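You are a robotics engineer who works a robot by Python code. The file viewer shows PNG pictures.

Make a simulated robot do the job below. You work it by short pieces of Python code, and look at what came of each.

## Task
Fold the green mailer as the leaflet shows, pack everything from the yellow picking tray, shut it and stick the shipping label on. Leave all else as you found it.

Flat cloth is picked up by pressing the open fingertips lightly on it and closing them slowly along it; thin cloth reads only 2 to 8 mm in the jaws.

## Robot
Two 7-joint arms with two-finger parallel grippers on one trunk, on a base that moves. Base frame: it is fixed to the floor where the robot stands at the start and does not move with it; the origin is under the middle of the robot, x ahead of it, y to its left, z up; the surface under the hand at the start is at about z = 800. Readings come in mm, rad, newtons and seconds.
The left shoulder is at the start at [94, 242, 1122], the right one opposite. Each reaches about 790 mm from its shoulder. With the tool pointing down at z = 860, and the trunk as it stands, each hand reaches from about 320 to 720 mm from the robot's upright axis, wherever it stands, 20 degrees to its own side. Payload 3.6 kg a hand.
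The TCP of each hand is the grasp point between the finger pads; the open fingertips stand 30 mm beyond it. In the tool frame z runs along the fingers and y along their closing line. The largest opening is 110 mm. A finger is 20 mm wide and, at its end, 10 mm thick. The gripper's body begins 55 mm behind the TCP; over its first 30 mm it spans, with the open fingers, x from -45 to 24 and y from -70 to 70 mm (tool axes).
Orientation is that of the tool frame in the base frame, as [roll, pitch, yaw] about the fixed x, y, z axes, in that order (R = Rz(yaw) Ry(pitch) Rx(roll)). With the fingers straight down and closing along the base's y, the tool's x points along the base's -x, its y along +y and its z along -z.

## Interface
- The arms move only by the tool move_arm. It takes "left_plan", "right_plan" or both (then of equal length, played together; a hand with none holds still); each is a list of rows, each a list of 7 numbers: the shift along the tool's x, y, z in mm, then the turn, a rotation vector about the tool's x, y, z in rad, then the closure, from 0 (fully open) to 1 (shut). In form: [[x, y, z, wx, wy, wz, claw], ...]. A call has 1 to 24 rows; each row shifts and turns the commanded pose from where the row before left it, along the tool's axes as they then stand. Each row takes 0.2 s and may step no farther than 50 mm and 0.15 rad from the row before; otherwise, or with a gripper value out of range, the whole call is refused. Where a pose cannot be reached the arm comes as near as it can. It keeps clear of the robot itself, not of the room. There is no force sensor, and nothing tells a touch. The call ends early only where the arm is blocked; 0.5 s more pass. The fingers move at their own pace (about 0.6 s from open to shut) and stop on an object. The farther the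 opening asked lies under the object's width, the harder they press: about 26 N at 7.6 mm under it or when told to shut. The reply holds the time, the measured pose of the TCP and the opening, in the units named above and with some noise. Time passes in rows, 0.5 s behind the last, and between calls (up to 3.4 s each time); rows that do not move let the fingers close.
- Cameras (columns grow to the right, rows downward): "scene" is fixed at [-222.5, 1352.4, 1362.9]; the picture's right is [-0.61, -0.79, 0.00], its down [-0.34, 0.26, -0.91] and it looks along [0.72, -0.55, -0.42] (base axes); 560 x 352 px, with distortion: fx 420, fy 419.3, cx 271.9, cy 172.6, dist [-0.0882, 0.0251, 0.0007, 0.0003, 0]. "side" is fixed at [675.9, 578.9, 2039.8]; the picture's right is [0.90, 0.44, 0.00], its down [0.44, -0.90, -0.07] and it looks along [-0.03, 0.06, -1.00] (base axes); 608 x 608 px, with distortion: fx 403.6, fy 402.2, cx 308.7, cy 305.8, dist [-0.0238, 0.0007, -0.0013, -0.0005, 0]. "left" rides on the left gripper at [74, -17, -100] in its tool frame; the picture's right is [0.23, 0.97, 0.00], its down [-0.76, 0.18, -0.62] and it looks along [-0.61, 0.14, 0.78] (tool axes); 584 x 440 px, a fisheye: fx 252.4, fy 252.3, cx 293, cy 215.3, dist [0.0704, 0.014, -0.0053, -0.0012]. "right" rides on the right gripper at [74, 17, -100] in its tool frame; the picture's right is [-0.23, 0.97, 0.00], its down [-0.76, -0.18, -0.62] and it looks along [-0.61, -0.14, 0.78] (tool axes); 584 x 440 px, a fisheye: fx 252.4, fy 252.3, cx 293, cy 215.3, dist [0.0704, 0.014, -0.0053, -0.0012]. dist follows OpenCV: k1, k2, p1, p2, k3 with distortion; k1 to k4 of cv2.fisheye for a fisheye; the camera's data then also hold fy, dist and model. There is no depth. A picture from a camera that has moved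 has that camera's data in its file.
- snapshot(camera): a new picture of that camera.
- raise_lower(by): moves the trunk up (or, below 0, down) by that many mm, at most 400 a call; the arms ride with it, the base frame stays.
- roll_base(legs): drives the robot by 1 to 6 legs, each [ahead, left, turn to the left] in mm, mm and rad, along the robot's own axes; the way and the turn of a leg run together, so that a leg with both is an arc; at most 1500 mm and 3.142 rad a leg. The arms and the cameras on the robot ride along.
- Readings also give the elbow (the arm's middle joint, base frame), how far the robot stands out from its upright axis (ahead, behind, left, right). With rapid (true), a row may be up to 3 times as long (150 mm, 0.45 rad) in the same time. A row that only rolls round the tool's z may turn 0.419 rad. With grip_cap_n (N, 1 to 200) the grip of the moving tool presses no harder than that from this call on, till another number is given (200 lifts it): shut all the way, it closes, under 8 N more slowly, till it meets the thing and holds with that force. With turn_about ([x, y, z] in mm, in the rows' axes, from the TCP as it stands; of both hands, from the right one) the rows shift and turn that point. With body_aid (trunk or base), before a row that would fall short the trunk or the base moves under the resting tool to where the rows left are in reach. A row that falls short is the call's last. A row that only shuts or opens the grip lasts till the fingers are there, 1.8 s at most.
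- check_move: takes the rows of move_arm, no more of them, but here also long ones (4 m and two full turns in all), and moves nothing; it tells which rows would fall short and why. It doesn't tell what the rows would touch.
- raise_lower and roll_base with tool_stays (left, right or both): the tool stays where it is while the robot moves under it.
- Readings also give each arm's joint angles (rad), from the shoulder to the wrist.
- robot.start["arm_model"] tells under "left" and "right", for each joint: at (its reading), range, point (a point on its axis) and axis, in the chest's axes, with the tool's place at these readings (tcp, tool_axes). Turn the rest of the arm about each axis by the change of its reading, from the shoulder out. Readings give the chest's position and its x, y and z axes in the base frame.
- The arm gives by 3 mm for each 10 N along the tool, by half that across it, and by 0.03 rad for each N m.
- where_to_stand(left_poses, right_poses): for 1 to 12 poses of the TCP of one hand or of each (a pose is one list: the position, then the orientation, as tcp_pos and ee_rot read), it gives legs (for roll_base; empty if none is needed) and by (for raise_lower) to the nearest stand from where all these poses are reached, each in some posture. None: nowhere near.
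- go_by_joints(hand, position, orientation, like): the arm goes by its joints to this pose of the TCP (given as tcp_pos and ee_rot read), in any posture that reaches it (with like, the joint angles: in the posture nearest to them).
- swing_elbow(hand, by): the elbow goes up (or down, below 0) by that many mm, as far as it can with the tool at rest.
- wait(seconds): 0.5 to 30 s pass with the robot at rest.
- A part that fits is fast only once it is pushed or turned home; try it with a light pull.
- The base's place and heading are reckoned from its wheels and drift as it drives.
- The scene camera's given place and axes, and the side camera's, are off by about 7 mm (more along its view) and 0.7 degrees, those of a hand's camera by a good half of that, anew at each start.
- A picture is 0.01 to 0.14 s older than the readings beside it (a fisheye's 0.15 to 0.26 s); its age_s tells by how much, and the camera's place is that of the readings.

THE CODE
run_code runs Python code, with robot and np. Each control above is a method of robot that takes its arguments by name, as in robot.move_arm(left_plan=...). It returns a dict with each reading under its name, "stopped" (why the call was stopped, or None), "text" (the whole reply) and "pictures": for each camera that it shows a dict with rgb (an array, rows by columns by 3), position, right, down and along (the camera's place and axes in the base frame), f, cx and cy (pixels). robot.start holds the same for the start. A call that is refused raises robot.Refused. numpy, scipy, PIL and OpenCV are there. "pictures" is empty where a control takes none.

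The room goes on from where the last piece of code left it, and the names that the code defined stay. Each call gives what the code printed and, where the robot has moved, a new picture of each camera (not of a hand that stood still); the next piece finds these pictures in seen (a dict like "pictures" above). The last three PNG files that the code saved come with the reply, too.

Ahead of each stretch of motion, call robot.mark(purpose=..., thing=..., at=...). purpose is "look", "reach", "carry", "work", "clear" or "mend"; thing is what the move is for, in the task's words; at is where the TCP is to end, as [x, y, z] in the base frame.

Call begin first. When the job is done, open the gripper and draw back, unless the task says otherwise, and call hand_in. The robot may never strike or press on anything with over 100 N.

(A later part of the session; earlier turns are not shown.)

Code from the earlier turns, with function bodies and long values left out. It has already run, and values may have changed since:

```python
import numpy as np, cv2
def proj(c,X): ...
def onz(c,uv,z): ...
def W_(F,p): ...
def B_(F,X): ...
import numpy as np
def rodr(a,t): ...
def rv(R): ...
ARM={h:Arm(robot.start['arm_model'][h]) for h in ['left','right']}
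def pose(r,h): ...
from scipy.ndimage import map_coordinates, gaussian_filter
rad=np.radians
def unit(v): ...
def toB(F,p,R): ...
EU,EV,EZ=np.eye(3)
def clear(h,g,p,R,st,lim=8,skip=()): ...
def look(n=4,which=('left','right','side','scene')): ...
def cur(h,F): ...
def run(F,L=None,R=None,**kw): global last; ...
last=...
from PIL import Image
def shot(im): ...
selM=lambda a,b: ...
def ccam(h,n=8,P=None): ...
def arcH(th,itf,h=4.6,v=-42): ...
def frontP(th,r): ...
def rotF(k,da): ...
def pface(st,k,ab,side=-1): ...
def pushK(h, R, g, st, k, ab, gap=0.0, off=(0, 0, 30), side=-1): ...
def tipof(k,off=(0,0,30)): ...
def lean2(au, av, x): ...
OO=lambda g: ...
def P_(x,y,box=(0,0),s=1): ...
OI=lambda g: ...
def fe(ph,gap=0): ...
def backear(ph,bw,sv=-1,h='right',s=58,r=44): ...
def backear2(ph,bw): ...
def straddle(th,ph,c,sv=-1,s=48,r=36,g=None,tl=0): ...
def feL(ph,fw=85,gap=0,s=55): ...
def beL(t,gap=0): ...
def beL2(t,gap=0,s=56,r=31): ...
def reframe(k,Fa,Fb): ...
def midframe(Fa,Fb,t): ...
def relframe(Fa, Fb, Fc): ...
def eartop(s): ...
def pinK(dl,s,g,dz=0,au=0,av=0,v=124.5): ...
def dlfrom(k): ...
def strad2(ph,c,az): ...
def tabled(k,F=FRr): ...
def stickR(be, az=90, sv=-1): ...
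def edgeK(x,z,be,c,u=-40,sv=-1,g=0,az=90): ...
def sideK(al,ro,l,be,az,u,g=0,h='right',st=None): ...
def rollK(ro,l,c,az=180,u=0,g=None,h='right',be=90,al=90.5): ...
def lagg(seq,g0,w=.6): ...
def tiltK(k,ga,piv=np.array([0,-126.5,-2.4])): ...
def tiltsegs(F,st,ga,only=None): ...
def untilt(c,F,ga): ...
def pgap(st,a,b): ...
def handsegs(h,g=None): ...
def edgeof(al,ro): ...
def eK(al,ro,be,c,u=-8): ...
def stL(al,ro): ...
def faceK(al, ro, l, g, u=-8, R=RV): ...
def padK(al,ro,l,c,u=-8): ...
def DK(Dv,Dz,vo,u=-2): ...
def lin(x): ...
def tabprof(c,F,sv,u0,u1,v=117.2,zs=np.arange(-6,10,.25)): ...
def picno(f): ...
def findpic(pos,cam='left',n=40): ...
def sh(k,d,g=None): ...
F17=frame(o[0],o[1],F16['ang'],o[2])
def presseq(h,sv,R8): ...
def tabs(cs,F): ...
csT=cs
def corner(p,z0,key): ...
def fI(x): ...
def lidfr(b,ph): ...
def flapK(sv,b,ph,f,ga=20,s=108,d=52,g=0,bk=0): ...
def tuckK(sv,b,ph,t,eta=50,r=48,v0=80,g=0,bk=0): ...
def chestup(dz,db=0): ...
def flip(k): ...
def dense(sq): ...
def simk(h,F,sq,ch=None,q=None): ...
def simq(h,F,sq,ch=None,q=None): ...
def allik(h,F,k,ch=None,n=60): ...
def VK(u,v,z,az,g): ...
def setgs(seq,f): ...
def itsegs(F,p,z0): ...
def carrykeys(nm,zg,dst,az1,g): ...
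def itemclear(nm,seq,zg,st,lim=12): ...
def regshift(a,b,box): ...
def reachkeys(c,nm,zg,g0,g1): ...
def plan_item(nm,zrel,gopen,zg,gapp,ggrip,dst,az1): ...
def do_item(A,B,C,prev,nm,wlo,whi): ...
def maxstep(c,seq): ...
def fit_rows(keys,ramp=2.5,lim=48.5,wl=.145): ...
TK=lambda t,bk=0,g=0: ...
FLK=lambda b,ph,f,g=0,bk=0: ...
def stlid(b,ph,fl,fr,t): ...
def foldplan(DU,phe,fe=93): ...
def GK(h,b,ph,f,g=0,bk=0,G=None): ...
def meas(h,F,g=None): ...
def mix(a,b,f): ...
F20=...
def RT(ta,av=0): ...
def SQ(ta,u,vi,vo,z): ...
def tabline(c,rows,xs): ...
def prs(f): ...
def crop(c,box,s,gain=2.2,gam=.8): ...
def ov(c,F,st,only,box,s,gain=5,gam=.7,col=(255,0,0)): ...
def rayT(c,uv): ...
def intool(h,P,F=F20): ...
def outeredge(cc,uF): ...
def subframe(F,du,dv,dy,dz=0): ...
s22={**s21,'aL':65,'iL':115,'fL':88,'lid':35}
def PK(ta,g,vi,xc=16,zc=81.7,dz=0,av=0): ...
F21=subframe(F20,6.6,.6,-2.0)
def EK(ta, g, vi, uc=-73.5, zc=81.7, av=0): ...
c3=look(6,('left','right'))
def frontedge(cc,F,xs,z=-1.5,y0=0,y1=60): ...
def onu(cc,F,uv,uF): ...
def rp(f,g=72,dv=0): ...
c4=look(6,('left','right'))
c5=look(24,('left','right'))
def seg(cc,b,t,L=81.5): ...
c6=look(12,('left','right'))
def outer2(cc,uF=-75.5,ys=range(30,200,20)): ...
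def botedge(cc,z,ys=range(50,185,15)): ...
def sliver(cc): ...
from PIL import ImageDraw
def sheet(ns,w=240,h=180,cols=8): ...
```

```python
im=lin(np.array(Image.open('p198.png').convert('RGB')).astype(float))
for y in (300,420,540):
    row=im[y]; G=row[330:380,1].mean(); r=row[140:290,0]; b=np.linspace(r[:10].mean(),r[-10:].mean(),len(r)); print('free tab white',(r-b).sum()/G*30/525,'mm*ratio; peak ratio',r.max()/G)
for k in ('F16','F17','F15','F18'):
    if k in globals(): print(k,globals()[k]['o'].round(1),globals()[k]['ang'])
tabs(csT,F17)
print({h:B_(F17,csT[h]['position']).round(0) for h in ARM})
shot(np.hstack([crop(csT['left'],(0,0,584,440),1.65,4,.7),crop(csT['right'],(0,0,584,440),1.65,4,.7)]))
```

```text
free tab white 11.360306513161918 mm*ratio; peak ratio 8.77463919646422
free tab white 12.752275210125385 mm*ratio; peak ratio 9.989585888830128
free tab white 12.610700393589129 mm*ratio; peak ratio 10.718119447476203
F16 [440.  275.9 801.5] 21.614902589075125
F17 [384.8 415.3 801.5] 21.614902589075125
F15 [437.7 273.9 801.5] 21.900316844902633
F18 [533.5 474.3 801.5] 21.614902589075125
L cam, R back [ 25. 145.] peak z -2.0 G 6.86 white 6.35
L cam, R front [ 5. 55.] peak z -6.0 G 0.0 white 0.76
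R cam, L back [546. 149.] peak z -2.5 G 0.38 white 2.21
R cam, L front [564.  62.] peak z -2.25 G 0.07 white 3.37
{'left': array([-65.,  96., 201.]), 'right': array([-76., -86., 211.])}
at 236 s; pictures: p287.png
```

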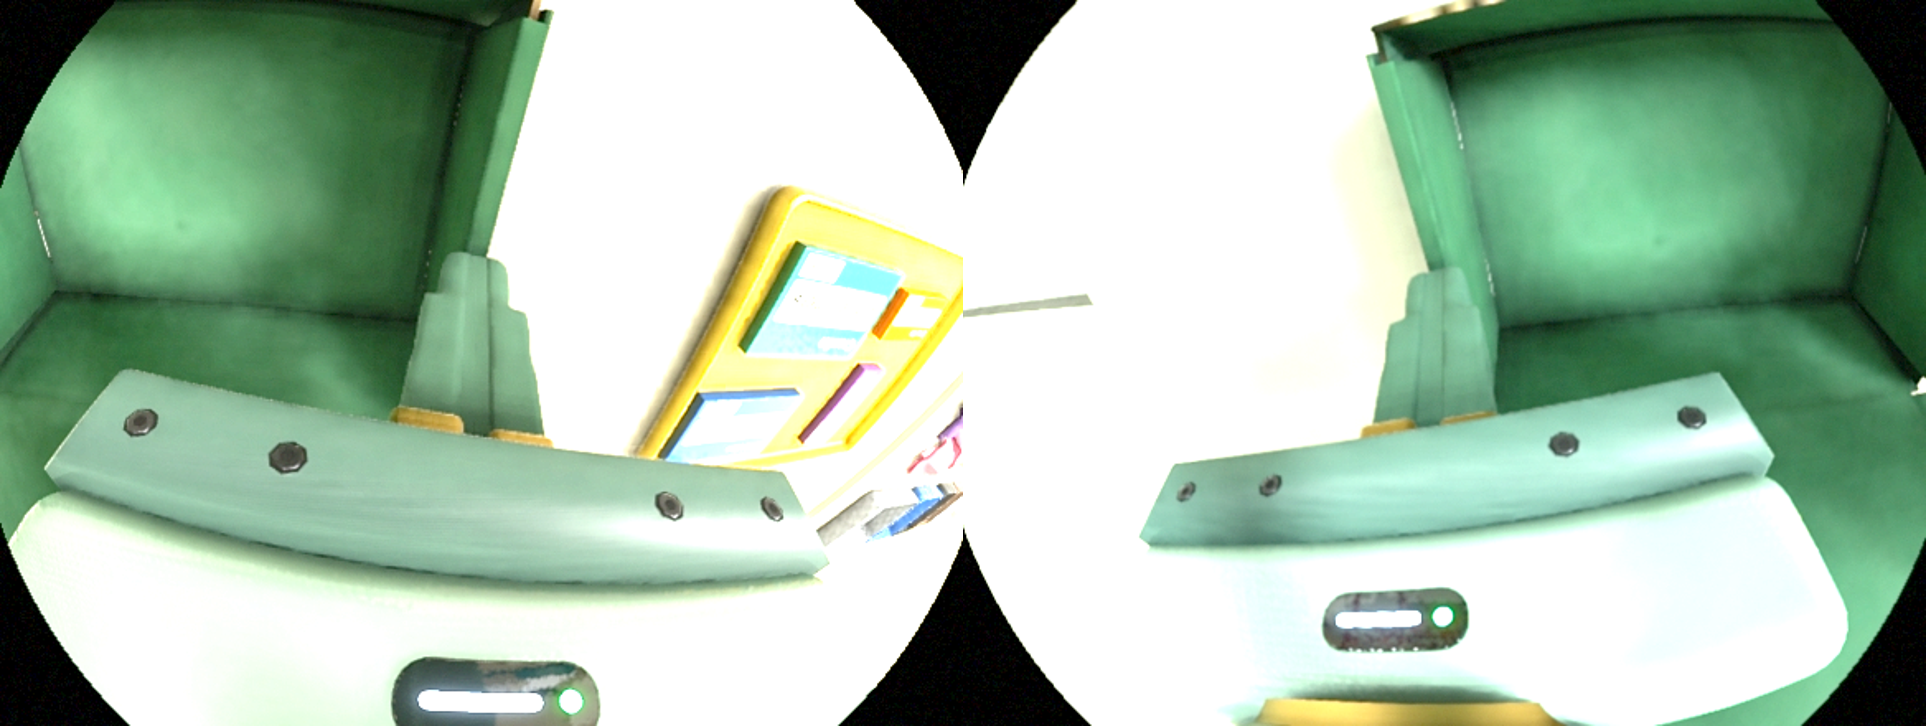

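```python
def white(c,F,sv,u0,u1,zs=np.arange(-14,14,.25),lo=-9,hi=6,v=117.2):
    zs,pr,q=tabprof(c,F,sv,u0,u1,v=v,zs=zs); m=(zs>lo)&(zs<hi); hp=pr[:,0]-gaussian_filter(pr[:,0],10); i=np.where(m)[0][hp[m].argmax()]
    G=pr[min(i+22,len(zs)-1),1]; G0=.5*(pr[i-12,1]+pr[i+12,1]); b=np.linspace(pr[i-11,0],pr[i+11,0],23); w=(pr[i-11:i+12,0]-b).sum()*.25
    return f'z {zs[i]:.1f} w/G {w/G:.2f} w/G0 {w/G0:.2f} G {G*1e3:.2f} G0 {G0*1e3:.2f}'
F22=subframe(F21,2.9,.3,-1.8,-3)
print('csT L',white(csT['right'],F17,1,34,52),'|',white(csT['right'],F17,1,-52,-34))
print('csT R',white(csT['left'],F17,-1,34,52))
Fa=subframe(F20,2.5,.7,-.2,-3)
for nm,F,v in (('cs',Fa,110),('c22',Fa,117.2),('c1',Fa,117.2),('c2',subframe(F21,0,0,0,-3),114),('c4',F22,117.2),('c5',F22,117.2),('c6',F22,117.2)):
    cc=globals()[nm]['right']; print(nm,white(cc,F,1,34,52,v=v,lo=-4),'|',white(cc,F,1,-42,-32,v=v,lo=-6))
im=crop(c6['right'],(120,180,170,290),11,9,.7)
for u0,u1 in ((34,52),(-42,-32)):
    q=proj(c6['right'],W_(F22,np.array([[u0,117.2,0],[u1,117.2,0]]))); q=(q+.5-np.array([120,180]))*11; cv2.polylines(im,[q.astype(np.int32)],False,(255,0,0),1)
shot(im)
```

```text
csT L z -2.5 w/G 2.16 w/G0 2.67 G 0.38 G0 0.31 | z -2.2 w/G 3.58 w/G0 2.69 G 0.07 G0 0.10
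csT R z -2.0 w/G 6.28 w/G0 7.48 G 6.86 G0 5.76
cs z 5.8 w/G -0.05 w/G0 -0.06 G 0.72 G0 0.67 | z -0.2 w/G 2.19 w/G0 1.30 G 0.35 G0 0.59
c22 z 2.2 w/G 1.89 w/G0 1.49 G 0.24 G0 0.31 | z 2.2 w/G 0.76 w/G0 0.72 G 0.24 G0 0.26
c1 z 1.2 w/G 1.68 w/G0 1.52 G 0.26 G0 0.29 | z 1.2 w/G 1.12 w/G0 0.94 G 0.17 G0 0.21
c2 z 1.5 w/G 1.32 w/G0 1.35 G 0.38 G0 0.37 | z 0.8 w/G 2.65 w/G0 2.17 G 0.18 G0 0.23
c4 z 1.5 w/G 1.56 w/G0 1.36 G 0.29 G0 0.33 | z -0.2 w/G 1.30 w/G0 1.50 G 0.24 G0 0.21
c5 z 1.8 w/G 1.21 w/G0 1.25 G 0.30 G0 0.29 | z 0.5 w/G 2.93 w/G0 2.88 G 0.17 G0 0.18
c6 z 2.5 w/G 1.60 w/G0 1.30 G 0.27 G0 0.33 | z 1.2 w/G 2.04 w/G0 1.82 G 0.16 G0 0.18
at 236 s; pictures: p288.png
```

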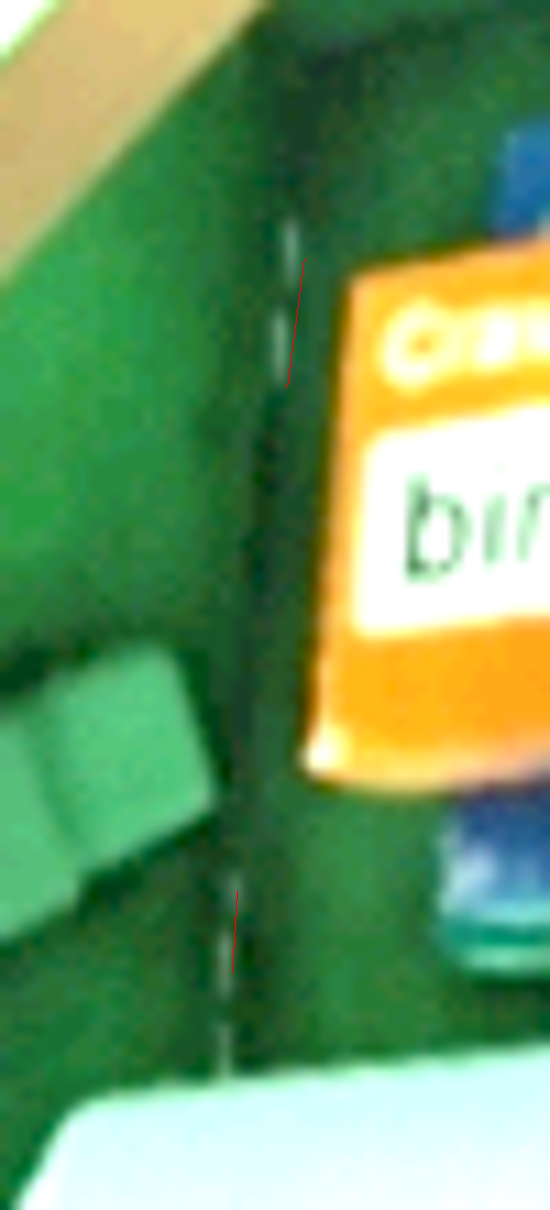

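```python
km=meas('left',F21); kc=cur('left',F21)
def lp(fr,dv=0,du=0,g=68):
    k=mix(km,kc,fr) if fr<=1 else (km[0]+(kc[0]-km[0])*fr,rodr(unit(rv(kc[1]@km[1].T)),np.linalg.norm(rv(kc[1]@km[1].T))*fr)@km[1],g)
    p=k[0].copy(); p[1]=kc[0][1]+dv; p[0]+=du; return (p,k[1],g)
print(tipof(lp(1)),tipof(lp(.15)),tipof(lp(1.5)))
run(F21,L=[lp(.65),lp(.35),lp(.15),lp(.15)])
c7=look(12,('left','right'))
def padd(l,cc,z=-4):
    p,R=toB(F21,*pose(l,'left')); P=p+R@np.array([0,-l['left_finger_gap']/2,30]); b=botedge(cc,z); print('pad',P.round(1),b[1:],'dist',round(b[4]+(P[0]+11)*rad(b[2])-P[1],2))
padd(last,c7['left']); print(outer2(c7['left']))
shot(np.hstack([crop(x['left'],(115,170,215,260),9,10,.7) for x in (c6,c7)]))
shot(np.hstack([crop(x['right'],(60,170,170,320),8,5,.7) for x in (c6,c7)]))
```

```text
[-10.9 159.3   8.1] [-11.2 158.5  17.2] [-10.7 159.7   2.8]
left tip [-11.  153.5  20.7] err [ 0.3 -4.7  3.6] [-0.7  0.2 -0.1] gap 68.8 q [ 1.34  0.88 -1.4   1.97  1.19 -1.53  1.67] elb [-274.  407.  231.]
right tip [ -22.6 -114.7  125.5] err [-1.7  3.9 -1.3] [-1.   0.3 -0.5] gap 2.7 q [ 2.45 -0.09 -2.55  2.07 -2.83  1.18  2.28] elb [-255. -256.  495.]
t 237.2 chest [32.3, 271.9, 1127.9]
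pad [-11.1 119.1  21.5] ('yaw', np.float64(-1.91), 'v(-11)', np.float64(128.74)) dist 9.63
[[127.8 131.3 131.4 131.2 131.1 130.9 131.3 131.4 131.4]
 [  1.1  13.6  24.9  34.4  42.6  49.8  56.1  61.9  67.3]]
at 237 s; pictures: scene, side, p289.png, p290.png
```

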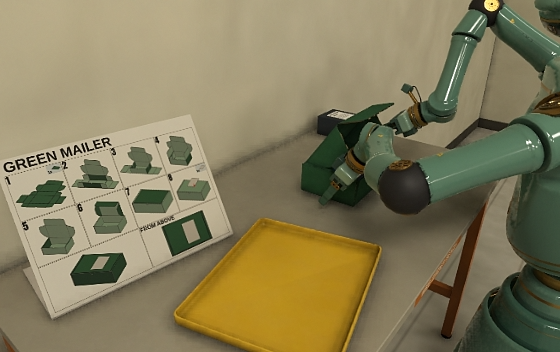

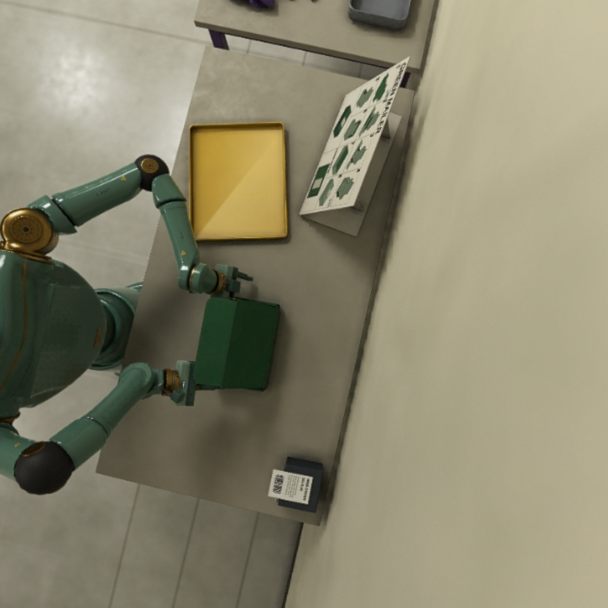

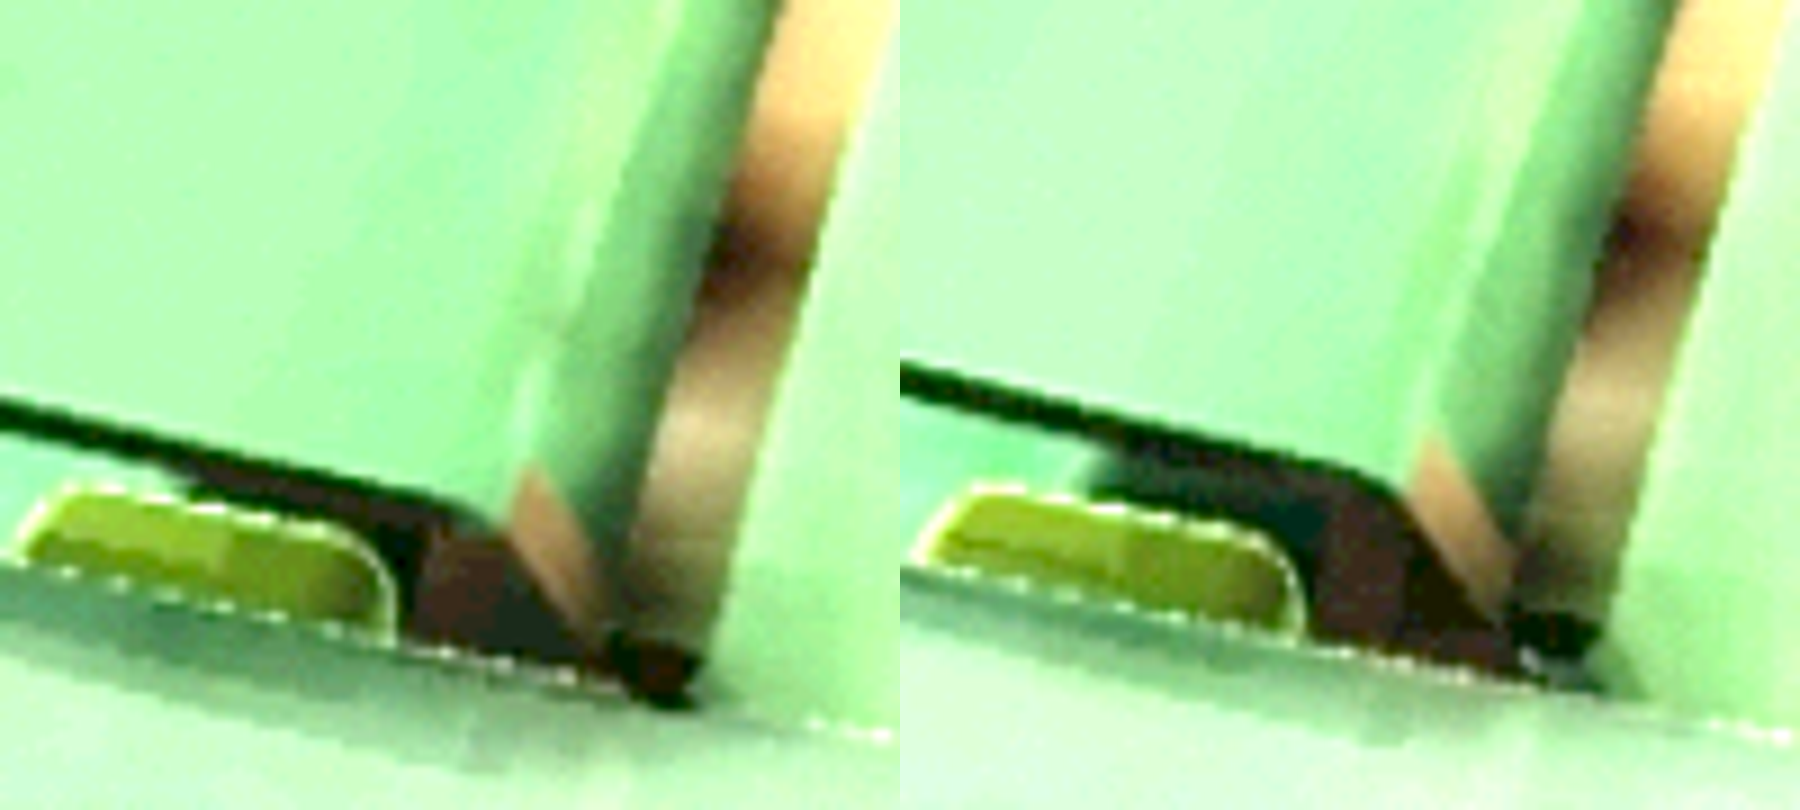

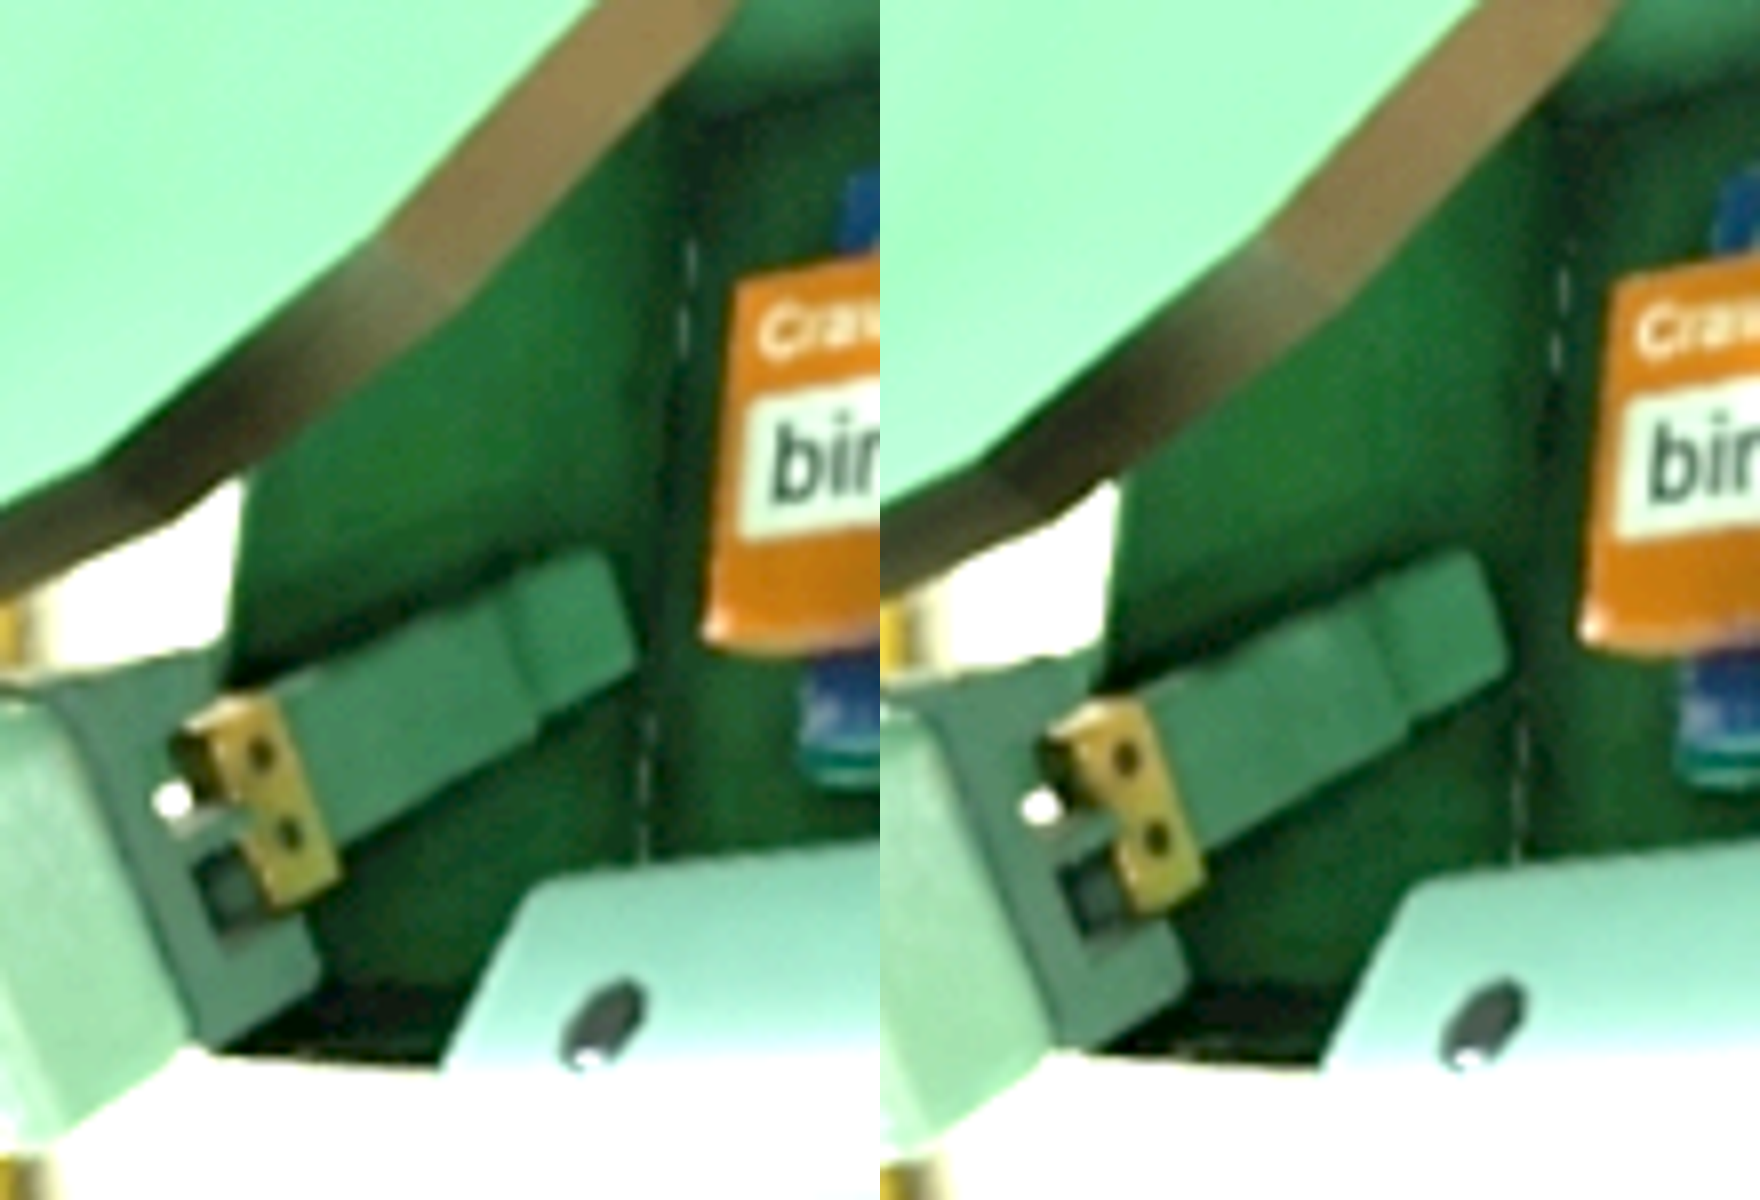

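```python
def lp(fr,dv=0,du=0,g=68):
    w=rv(kc[1]@km[1].T); R=rodr(unit(w),np.linalg.norm(w)*fr)@km[1]
    p=km[0]+(kc[0]-km[0])*fr; p[1]=kc[0][1]+dv; p[0]+=du; return (p,R,g)
print(tipof(lp(-.25,1.5)))
run(F21,L=[lp(-.05,.7),lp(-.25,1.5),lp(-.25,1.5)])
c8=look(12,('left','right'))
padd(last,c8['left']); print(outer2(c8['left']))
shot(np.hstack([crop(x['left'],(115,170,215,260),9,10,.7) for x in (c7,c8)]))
shot(np.hstack([crop(x['right'],(60,170,170,320),8,5,.7) for x in (c7,c8)]))
```

```text
[-11.3 159.7  21.5]
left tip [-13.1 155.2  23.7] err [-1.8 -4.5  2.2] [ 0.   0.1 -0.1] gap 69.9 q [ 1.35  0.88 -1.4   1.97  1.21 -1.54  1.66] elb [-273.  408.  231.]
right tip [ -22.5 -114.7  125.5] err [-1.6  3.9 -1.3] [-0.8  0.3 -0.4] gap 2.8 q [ 2.45 -0.09 -2.55  2.07 -2.84  1.17  2.28] elb [-255. -259.  496.]
t 237.9 chest [32.4, 271.8, 1127.9]
pad [-13.3 120.3  24.5] ('yaw', np.float64(-1.58), 'v(-11)', np.float64(130.4)) dist 10.2
[[129.2 132.5 132.5 132.3 132.2 132.1 132.1 132.1 131.9]
 [  0.6  13.9  25.8  35.8  44.3  51.8  58.5  64.5  70.1]]
at 238 s; pictures: scene, left, side, p291.png, p292.png
```

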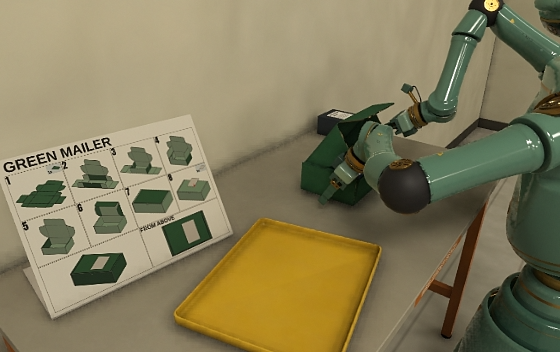

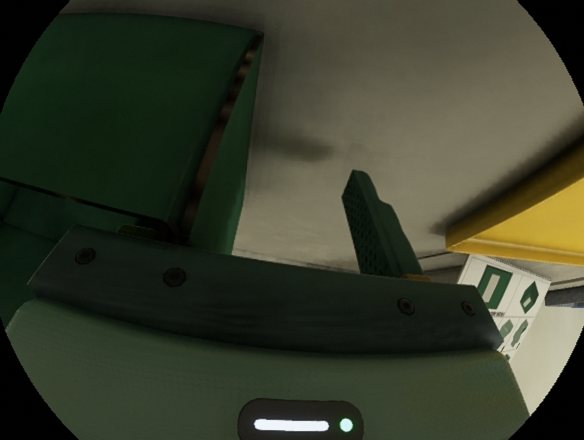

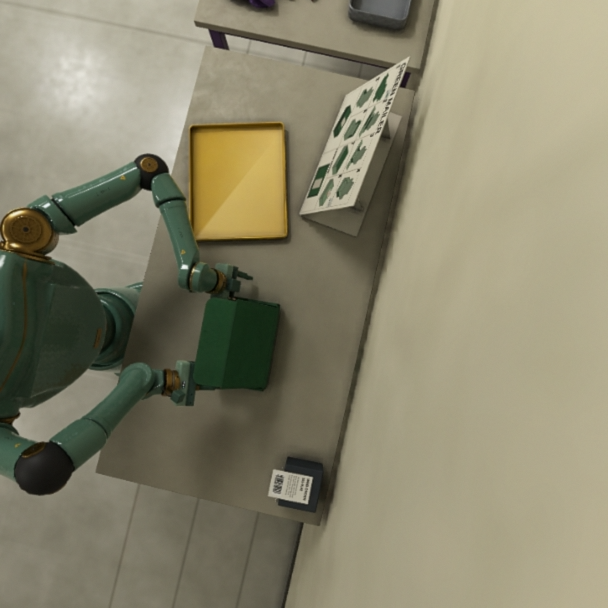

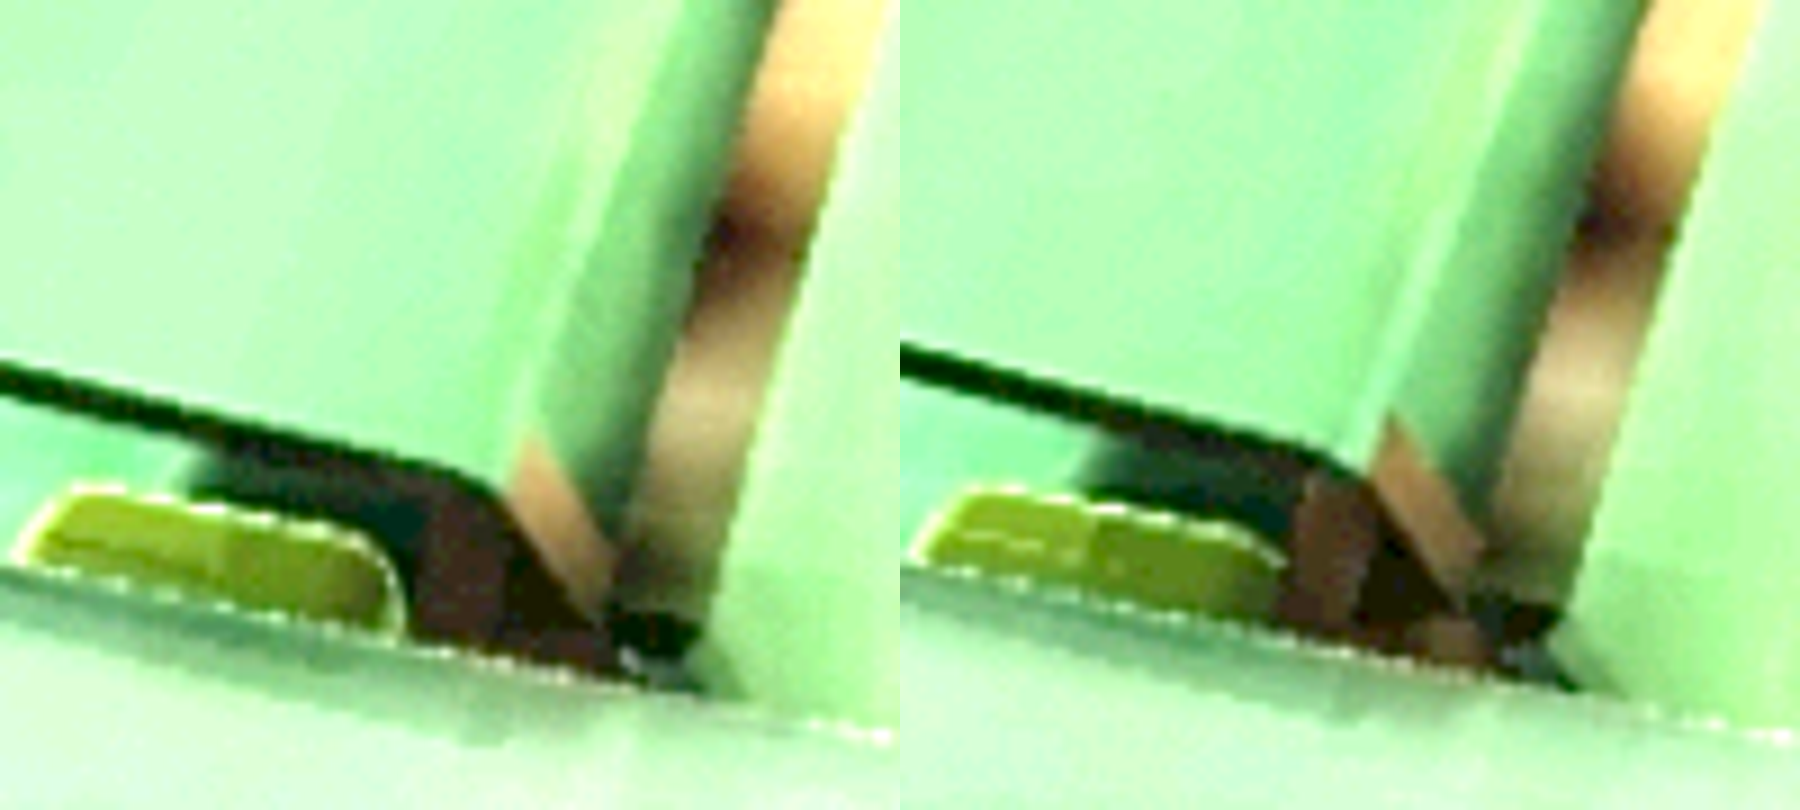

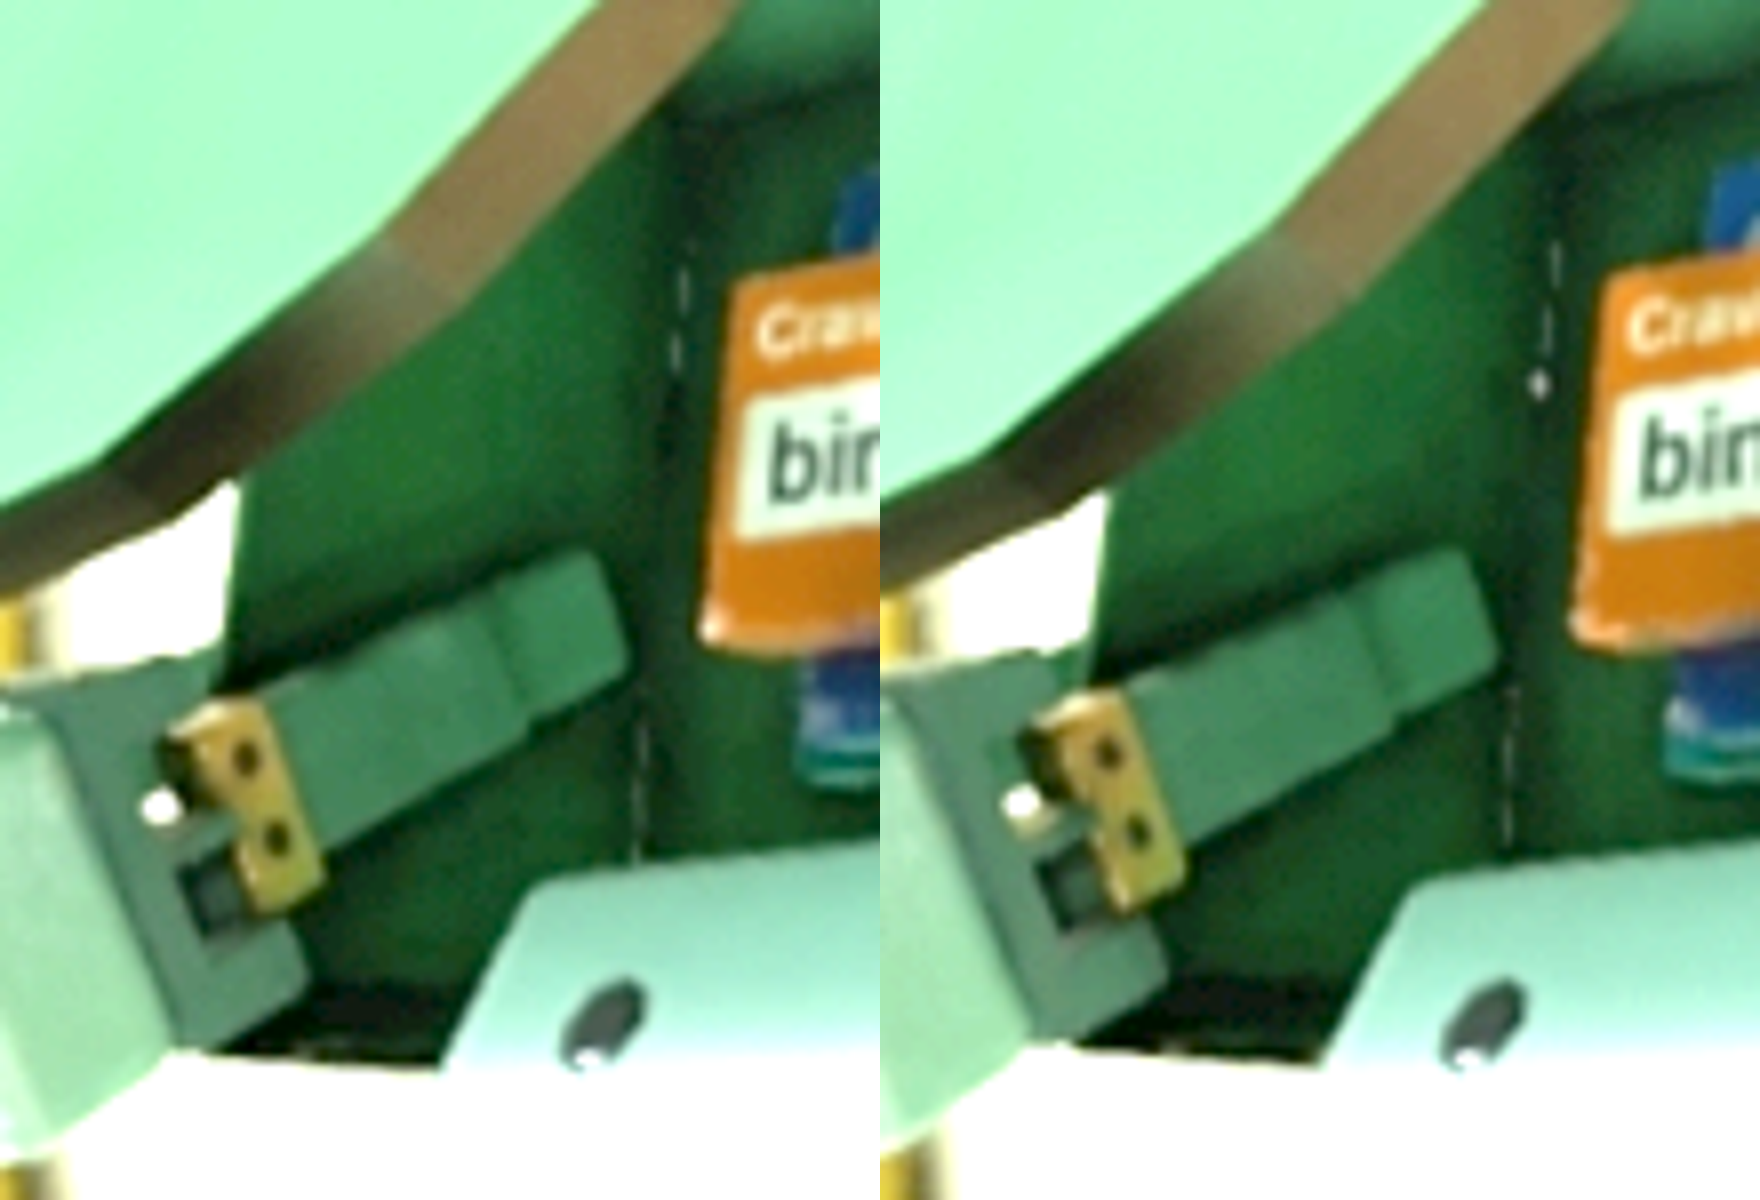

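```python
def lineB(cc,F,lift=0):
    im=lin(cc['rgb']); Bl=im[...,2]-im[...,1]*.6
    E=[]
    for y in list(range(188,206))+list(range(252,272)):
        row=Bl[y,152:172]; o=im[y,152:172,0]
        if o.max()>.006 or row.max()<.0012: continue
        t=.5*np.median(row[-6:]) if np.median(row[-6:])>.0008 else None
        if t is None: continue
        i=np.argmax(row>t)
        if i<1: continue
        E.append((152+i-1+(t-row[i-1])/(row[i]-row[i-1]),y))
    X=B_(F,onz(cc,E,F['o'][2]+18+lift*.75)); a=X[X[:,0]>0]; b=X[X[:,0]<0]
    return np.median(a,0),np.median(b,0),len(a),len(b)
def sl2(cc,F,ys,lift=0,z=1):
    im=lin(cc['rgb']); S=[];W=[]
    for y in ys:
        o=im[y,136:160,0]; x1=136+(np.argmax(o>.012) if o.max()>.012 and (o>.012).sum()>4 else 14)-1; x1=min(x1,150); x0=135
        row=im[y,x0:x1,0]; i=row.argmax()
        if row[i]>np.median(row)+1.2e-4 and 0<i<len(row)-1:
            e=np.clip(row[i-1:i+2]-np.median(row),0,None); S.append((x0+i+(e@[-1,0,1])/e.sum(),y)); W.append(e.sum())
    X=B_(F,onz(cc,S,F['o'][2]+z+lift)); return X,np.array(W)
Fz=subframe(F21,0,0,0,-3)
for nm,lift in (('csq',3.5),('c22',0),('c1',0),('c2',0),('c3',4),('c4',0),('c5',0),('c6',0),('c7',0),('c8',2.5)):
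    cc=globals()[nm]['right']; a,b,na,nb=lineB(cc,Fz,lift); d=unit(a-b); n=np.array([-d[1],d[0],0]); o=[]
    for ys in (range(198,232),range(255,277)):
        X,W=sl2(cc,Fz,ys,lift); dv=(X-b)@n; ok=np.abs(dv-np.median(dv))<1.5; o.append(f'{dv[ok].mean():.2f}(n{ok.sum()},u{((X-b)@d)[ok].mean():.0f})')
    print(nm,a[:2].round(1),b[:2].round(1),na,nb,'ang',round(np.degrees(np.arctan2(d[1],d[0])),1),o)
```

```text
csq [42.  69.5] [-38.9  65.7] 9 11 ang 2.7 ['50.50(n20,u76)', '51.55(n11,u2)']
c22 [42. 67.] [-39.3  64.8] 8 11 ang 1.6 ['52.92(n11,u79)', '52.50(n4,u1)']
c1 [40. 67.] [-41.   64.4] 9 12 ang 1.9 ['51.56(n8,u79)', '51.64(n2,u2)']
c2 [46.1 66.6] [-36.7  66.2] 9 10 ang 0.3 ['48.17(n8,u83)', '47.64(n6,u1)']
c3 [49.8 66.9] [-31.5  67.9] 8 11 ang -0.7 ['49.39(n6,u71)', '48.54(n10,u-8)']
c4 [53.9 66.1] [-31.4  67.8] 6 8 ang -1.1 ['50.25(n8,u78)', '49.93(n7,u-3)']
c5 [52.9 66.6] [-31.3  68.5] 8 8 ang -1.3 ['50.10(n11,u82)', '49.75(n5,u-1)']
c6 [52.4 67.2] [-31.3  68.7] 8 9 ang -1.0 ['50.35(n10,u84)', '49.87(n9,u-4)']
c7 [51.6 68.4] [-32.2  69.6] 4 8 ang -0.8 ['50.03(n9,u79)', '50.46(n8,u-3)']
c8 [52.7 69.8] [-29.9  70.9] 10 10 ang -0.8 ['50.86(n10,u78)', '50.91(n10,u-5)']
at 238 s; pictures: none, as the robot has not moved
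```

```python
def about(k,axis,deg,off):
    P=k[0]+k[1]@np.array(off,float); R=rodr(axis,rad(deg))@k[1]; return (P-R@np.array(off,float),R,k[2])
k0=cur('left',F21); off=(0,-35,30)
k1=about(about(k0,EU,2.2,off),EZ,-1.5,off); k1=sh(k1,(0,3,-.3)); print(tipof(k1),k1[1][:,2].round(3))
print(clear('left',68,k1[0]+np.array([-1,-6,2]),k1[1],s22,8,skip=('iL',)))
r0=cur('right',F21); r1=sh(r0,(0,-3,0))
run(F21,L=[mix(k0,k1,.5),k1,k1],R=[mix(r0,r1,.5),r1,r1])
c9=look(12,('left','right'))
def tabpos(cc,lift):
    a,b,na,nb=lineB(cc,Fz,lift); d=unit(a-b); n=np.array([-d[1],d[0],0]); o=[]
    for ys in (range(198,232),range(255,277)):
        X,W=sl2(cc,Fz,ys,lift); dv=(X-b)@n; ok=np.abs(dv-np.median(dv))<1.5; o.append(f'{dv[ok].mean():.2f}(n{ok.sum()},w{np.median(W)*1e3:.2f})')
    print(a[:2].round(1),b[:2].round(1),o)
tabpos(c9['right'],3)
shot(np.hstack([crop(x['left'],(115,170,215,260),9,10,.7) for x in (c8,c9)]))
shot(np.hstack([crop(x['right'],(60,170,170,320),8,5,.7) for x in (c8,c9)]))
```

```text
[-10.4 162.7  22.6] [ 0.52 -0.   -0.85]
['eFL:fing-:-2', 'eBL:tip-:7', 'fL:body:2', 't:wrist:7', 'sL:fing-:1', 'aL:fing-:-5']
left tip [-11.4 155.6  25. ] err [-0.8 -6.8  2.5] [-0.7  0.3 -0.1] gap 70.2 q [ 1.36  0.88 -1.4   1.97  1.22 -1.55  1.64] elb [-273.  405.  235.]
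right tip [ -22.9 -115.9  127.7] err [-1.9  5.5  0.9] [-0.8  0.5 -0.2] gap 2.5 q [ 2.45 -0.09 -2.55  2.07 -2.83  1.17  2.27] elb [-256. -258.  495.]
t 238.8 chest [32.3, 271.9, 1127.9]
[53.3 72. ] [-30.6  75.1] ['52.81(n4,w0.25)', '50.91(n8,w0.19)']
at 239 s; pictures: scene, side, p293.png, p294.png
```

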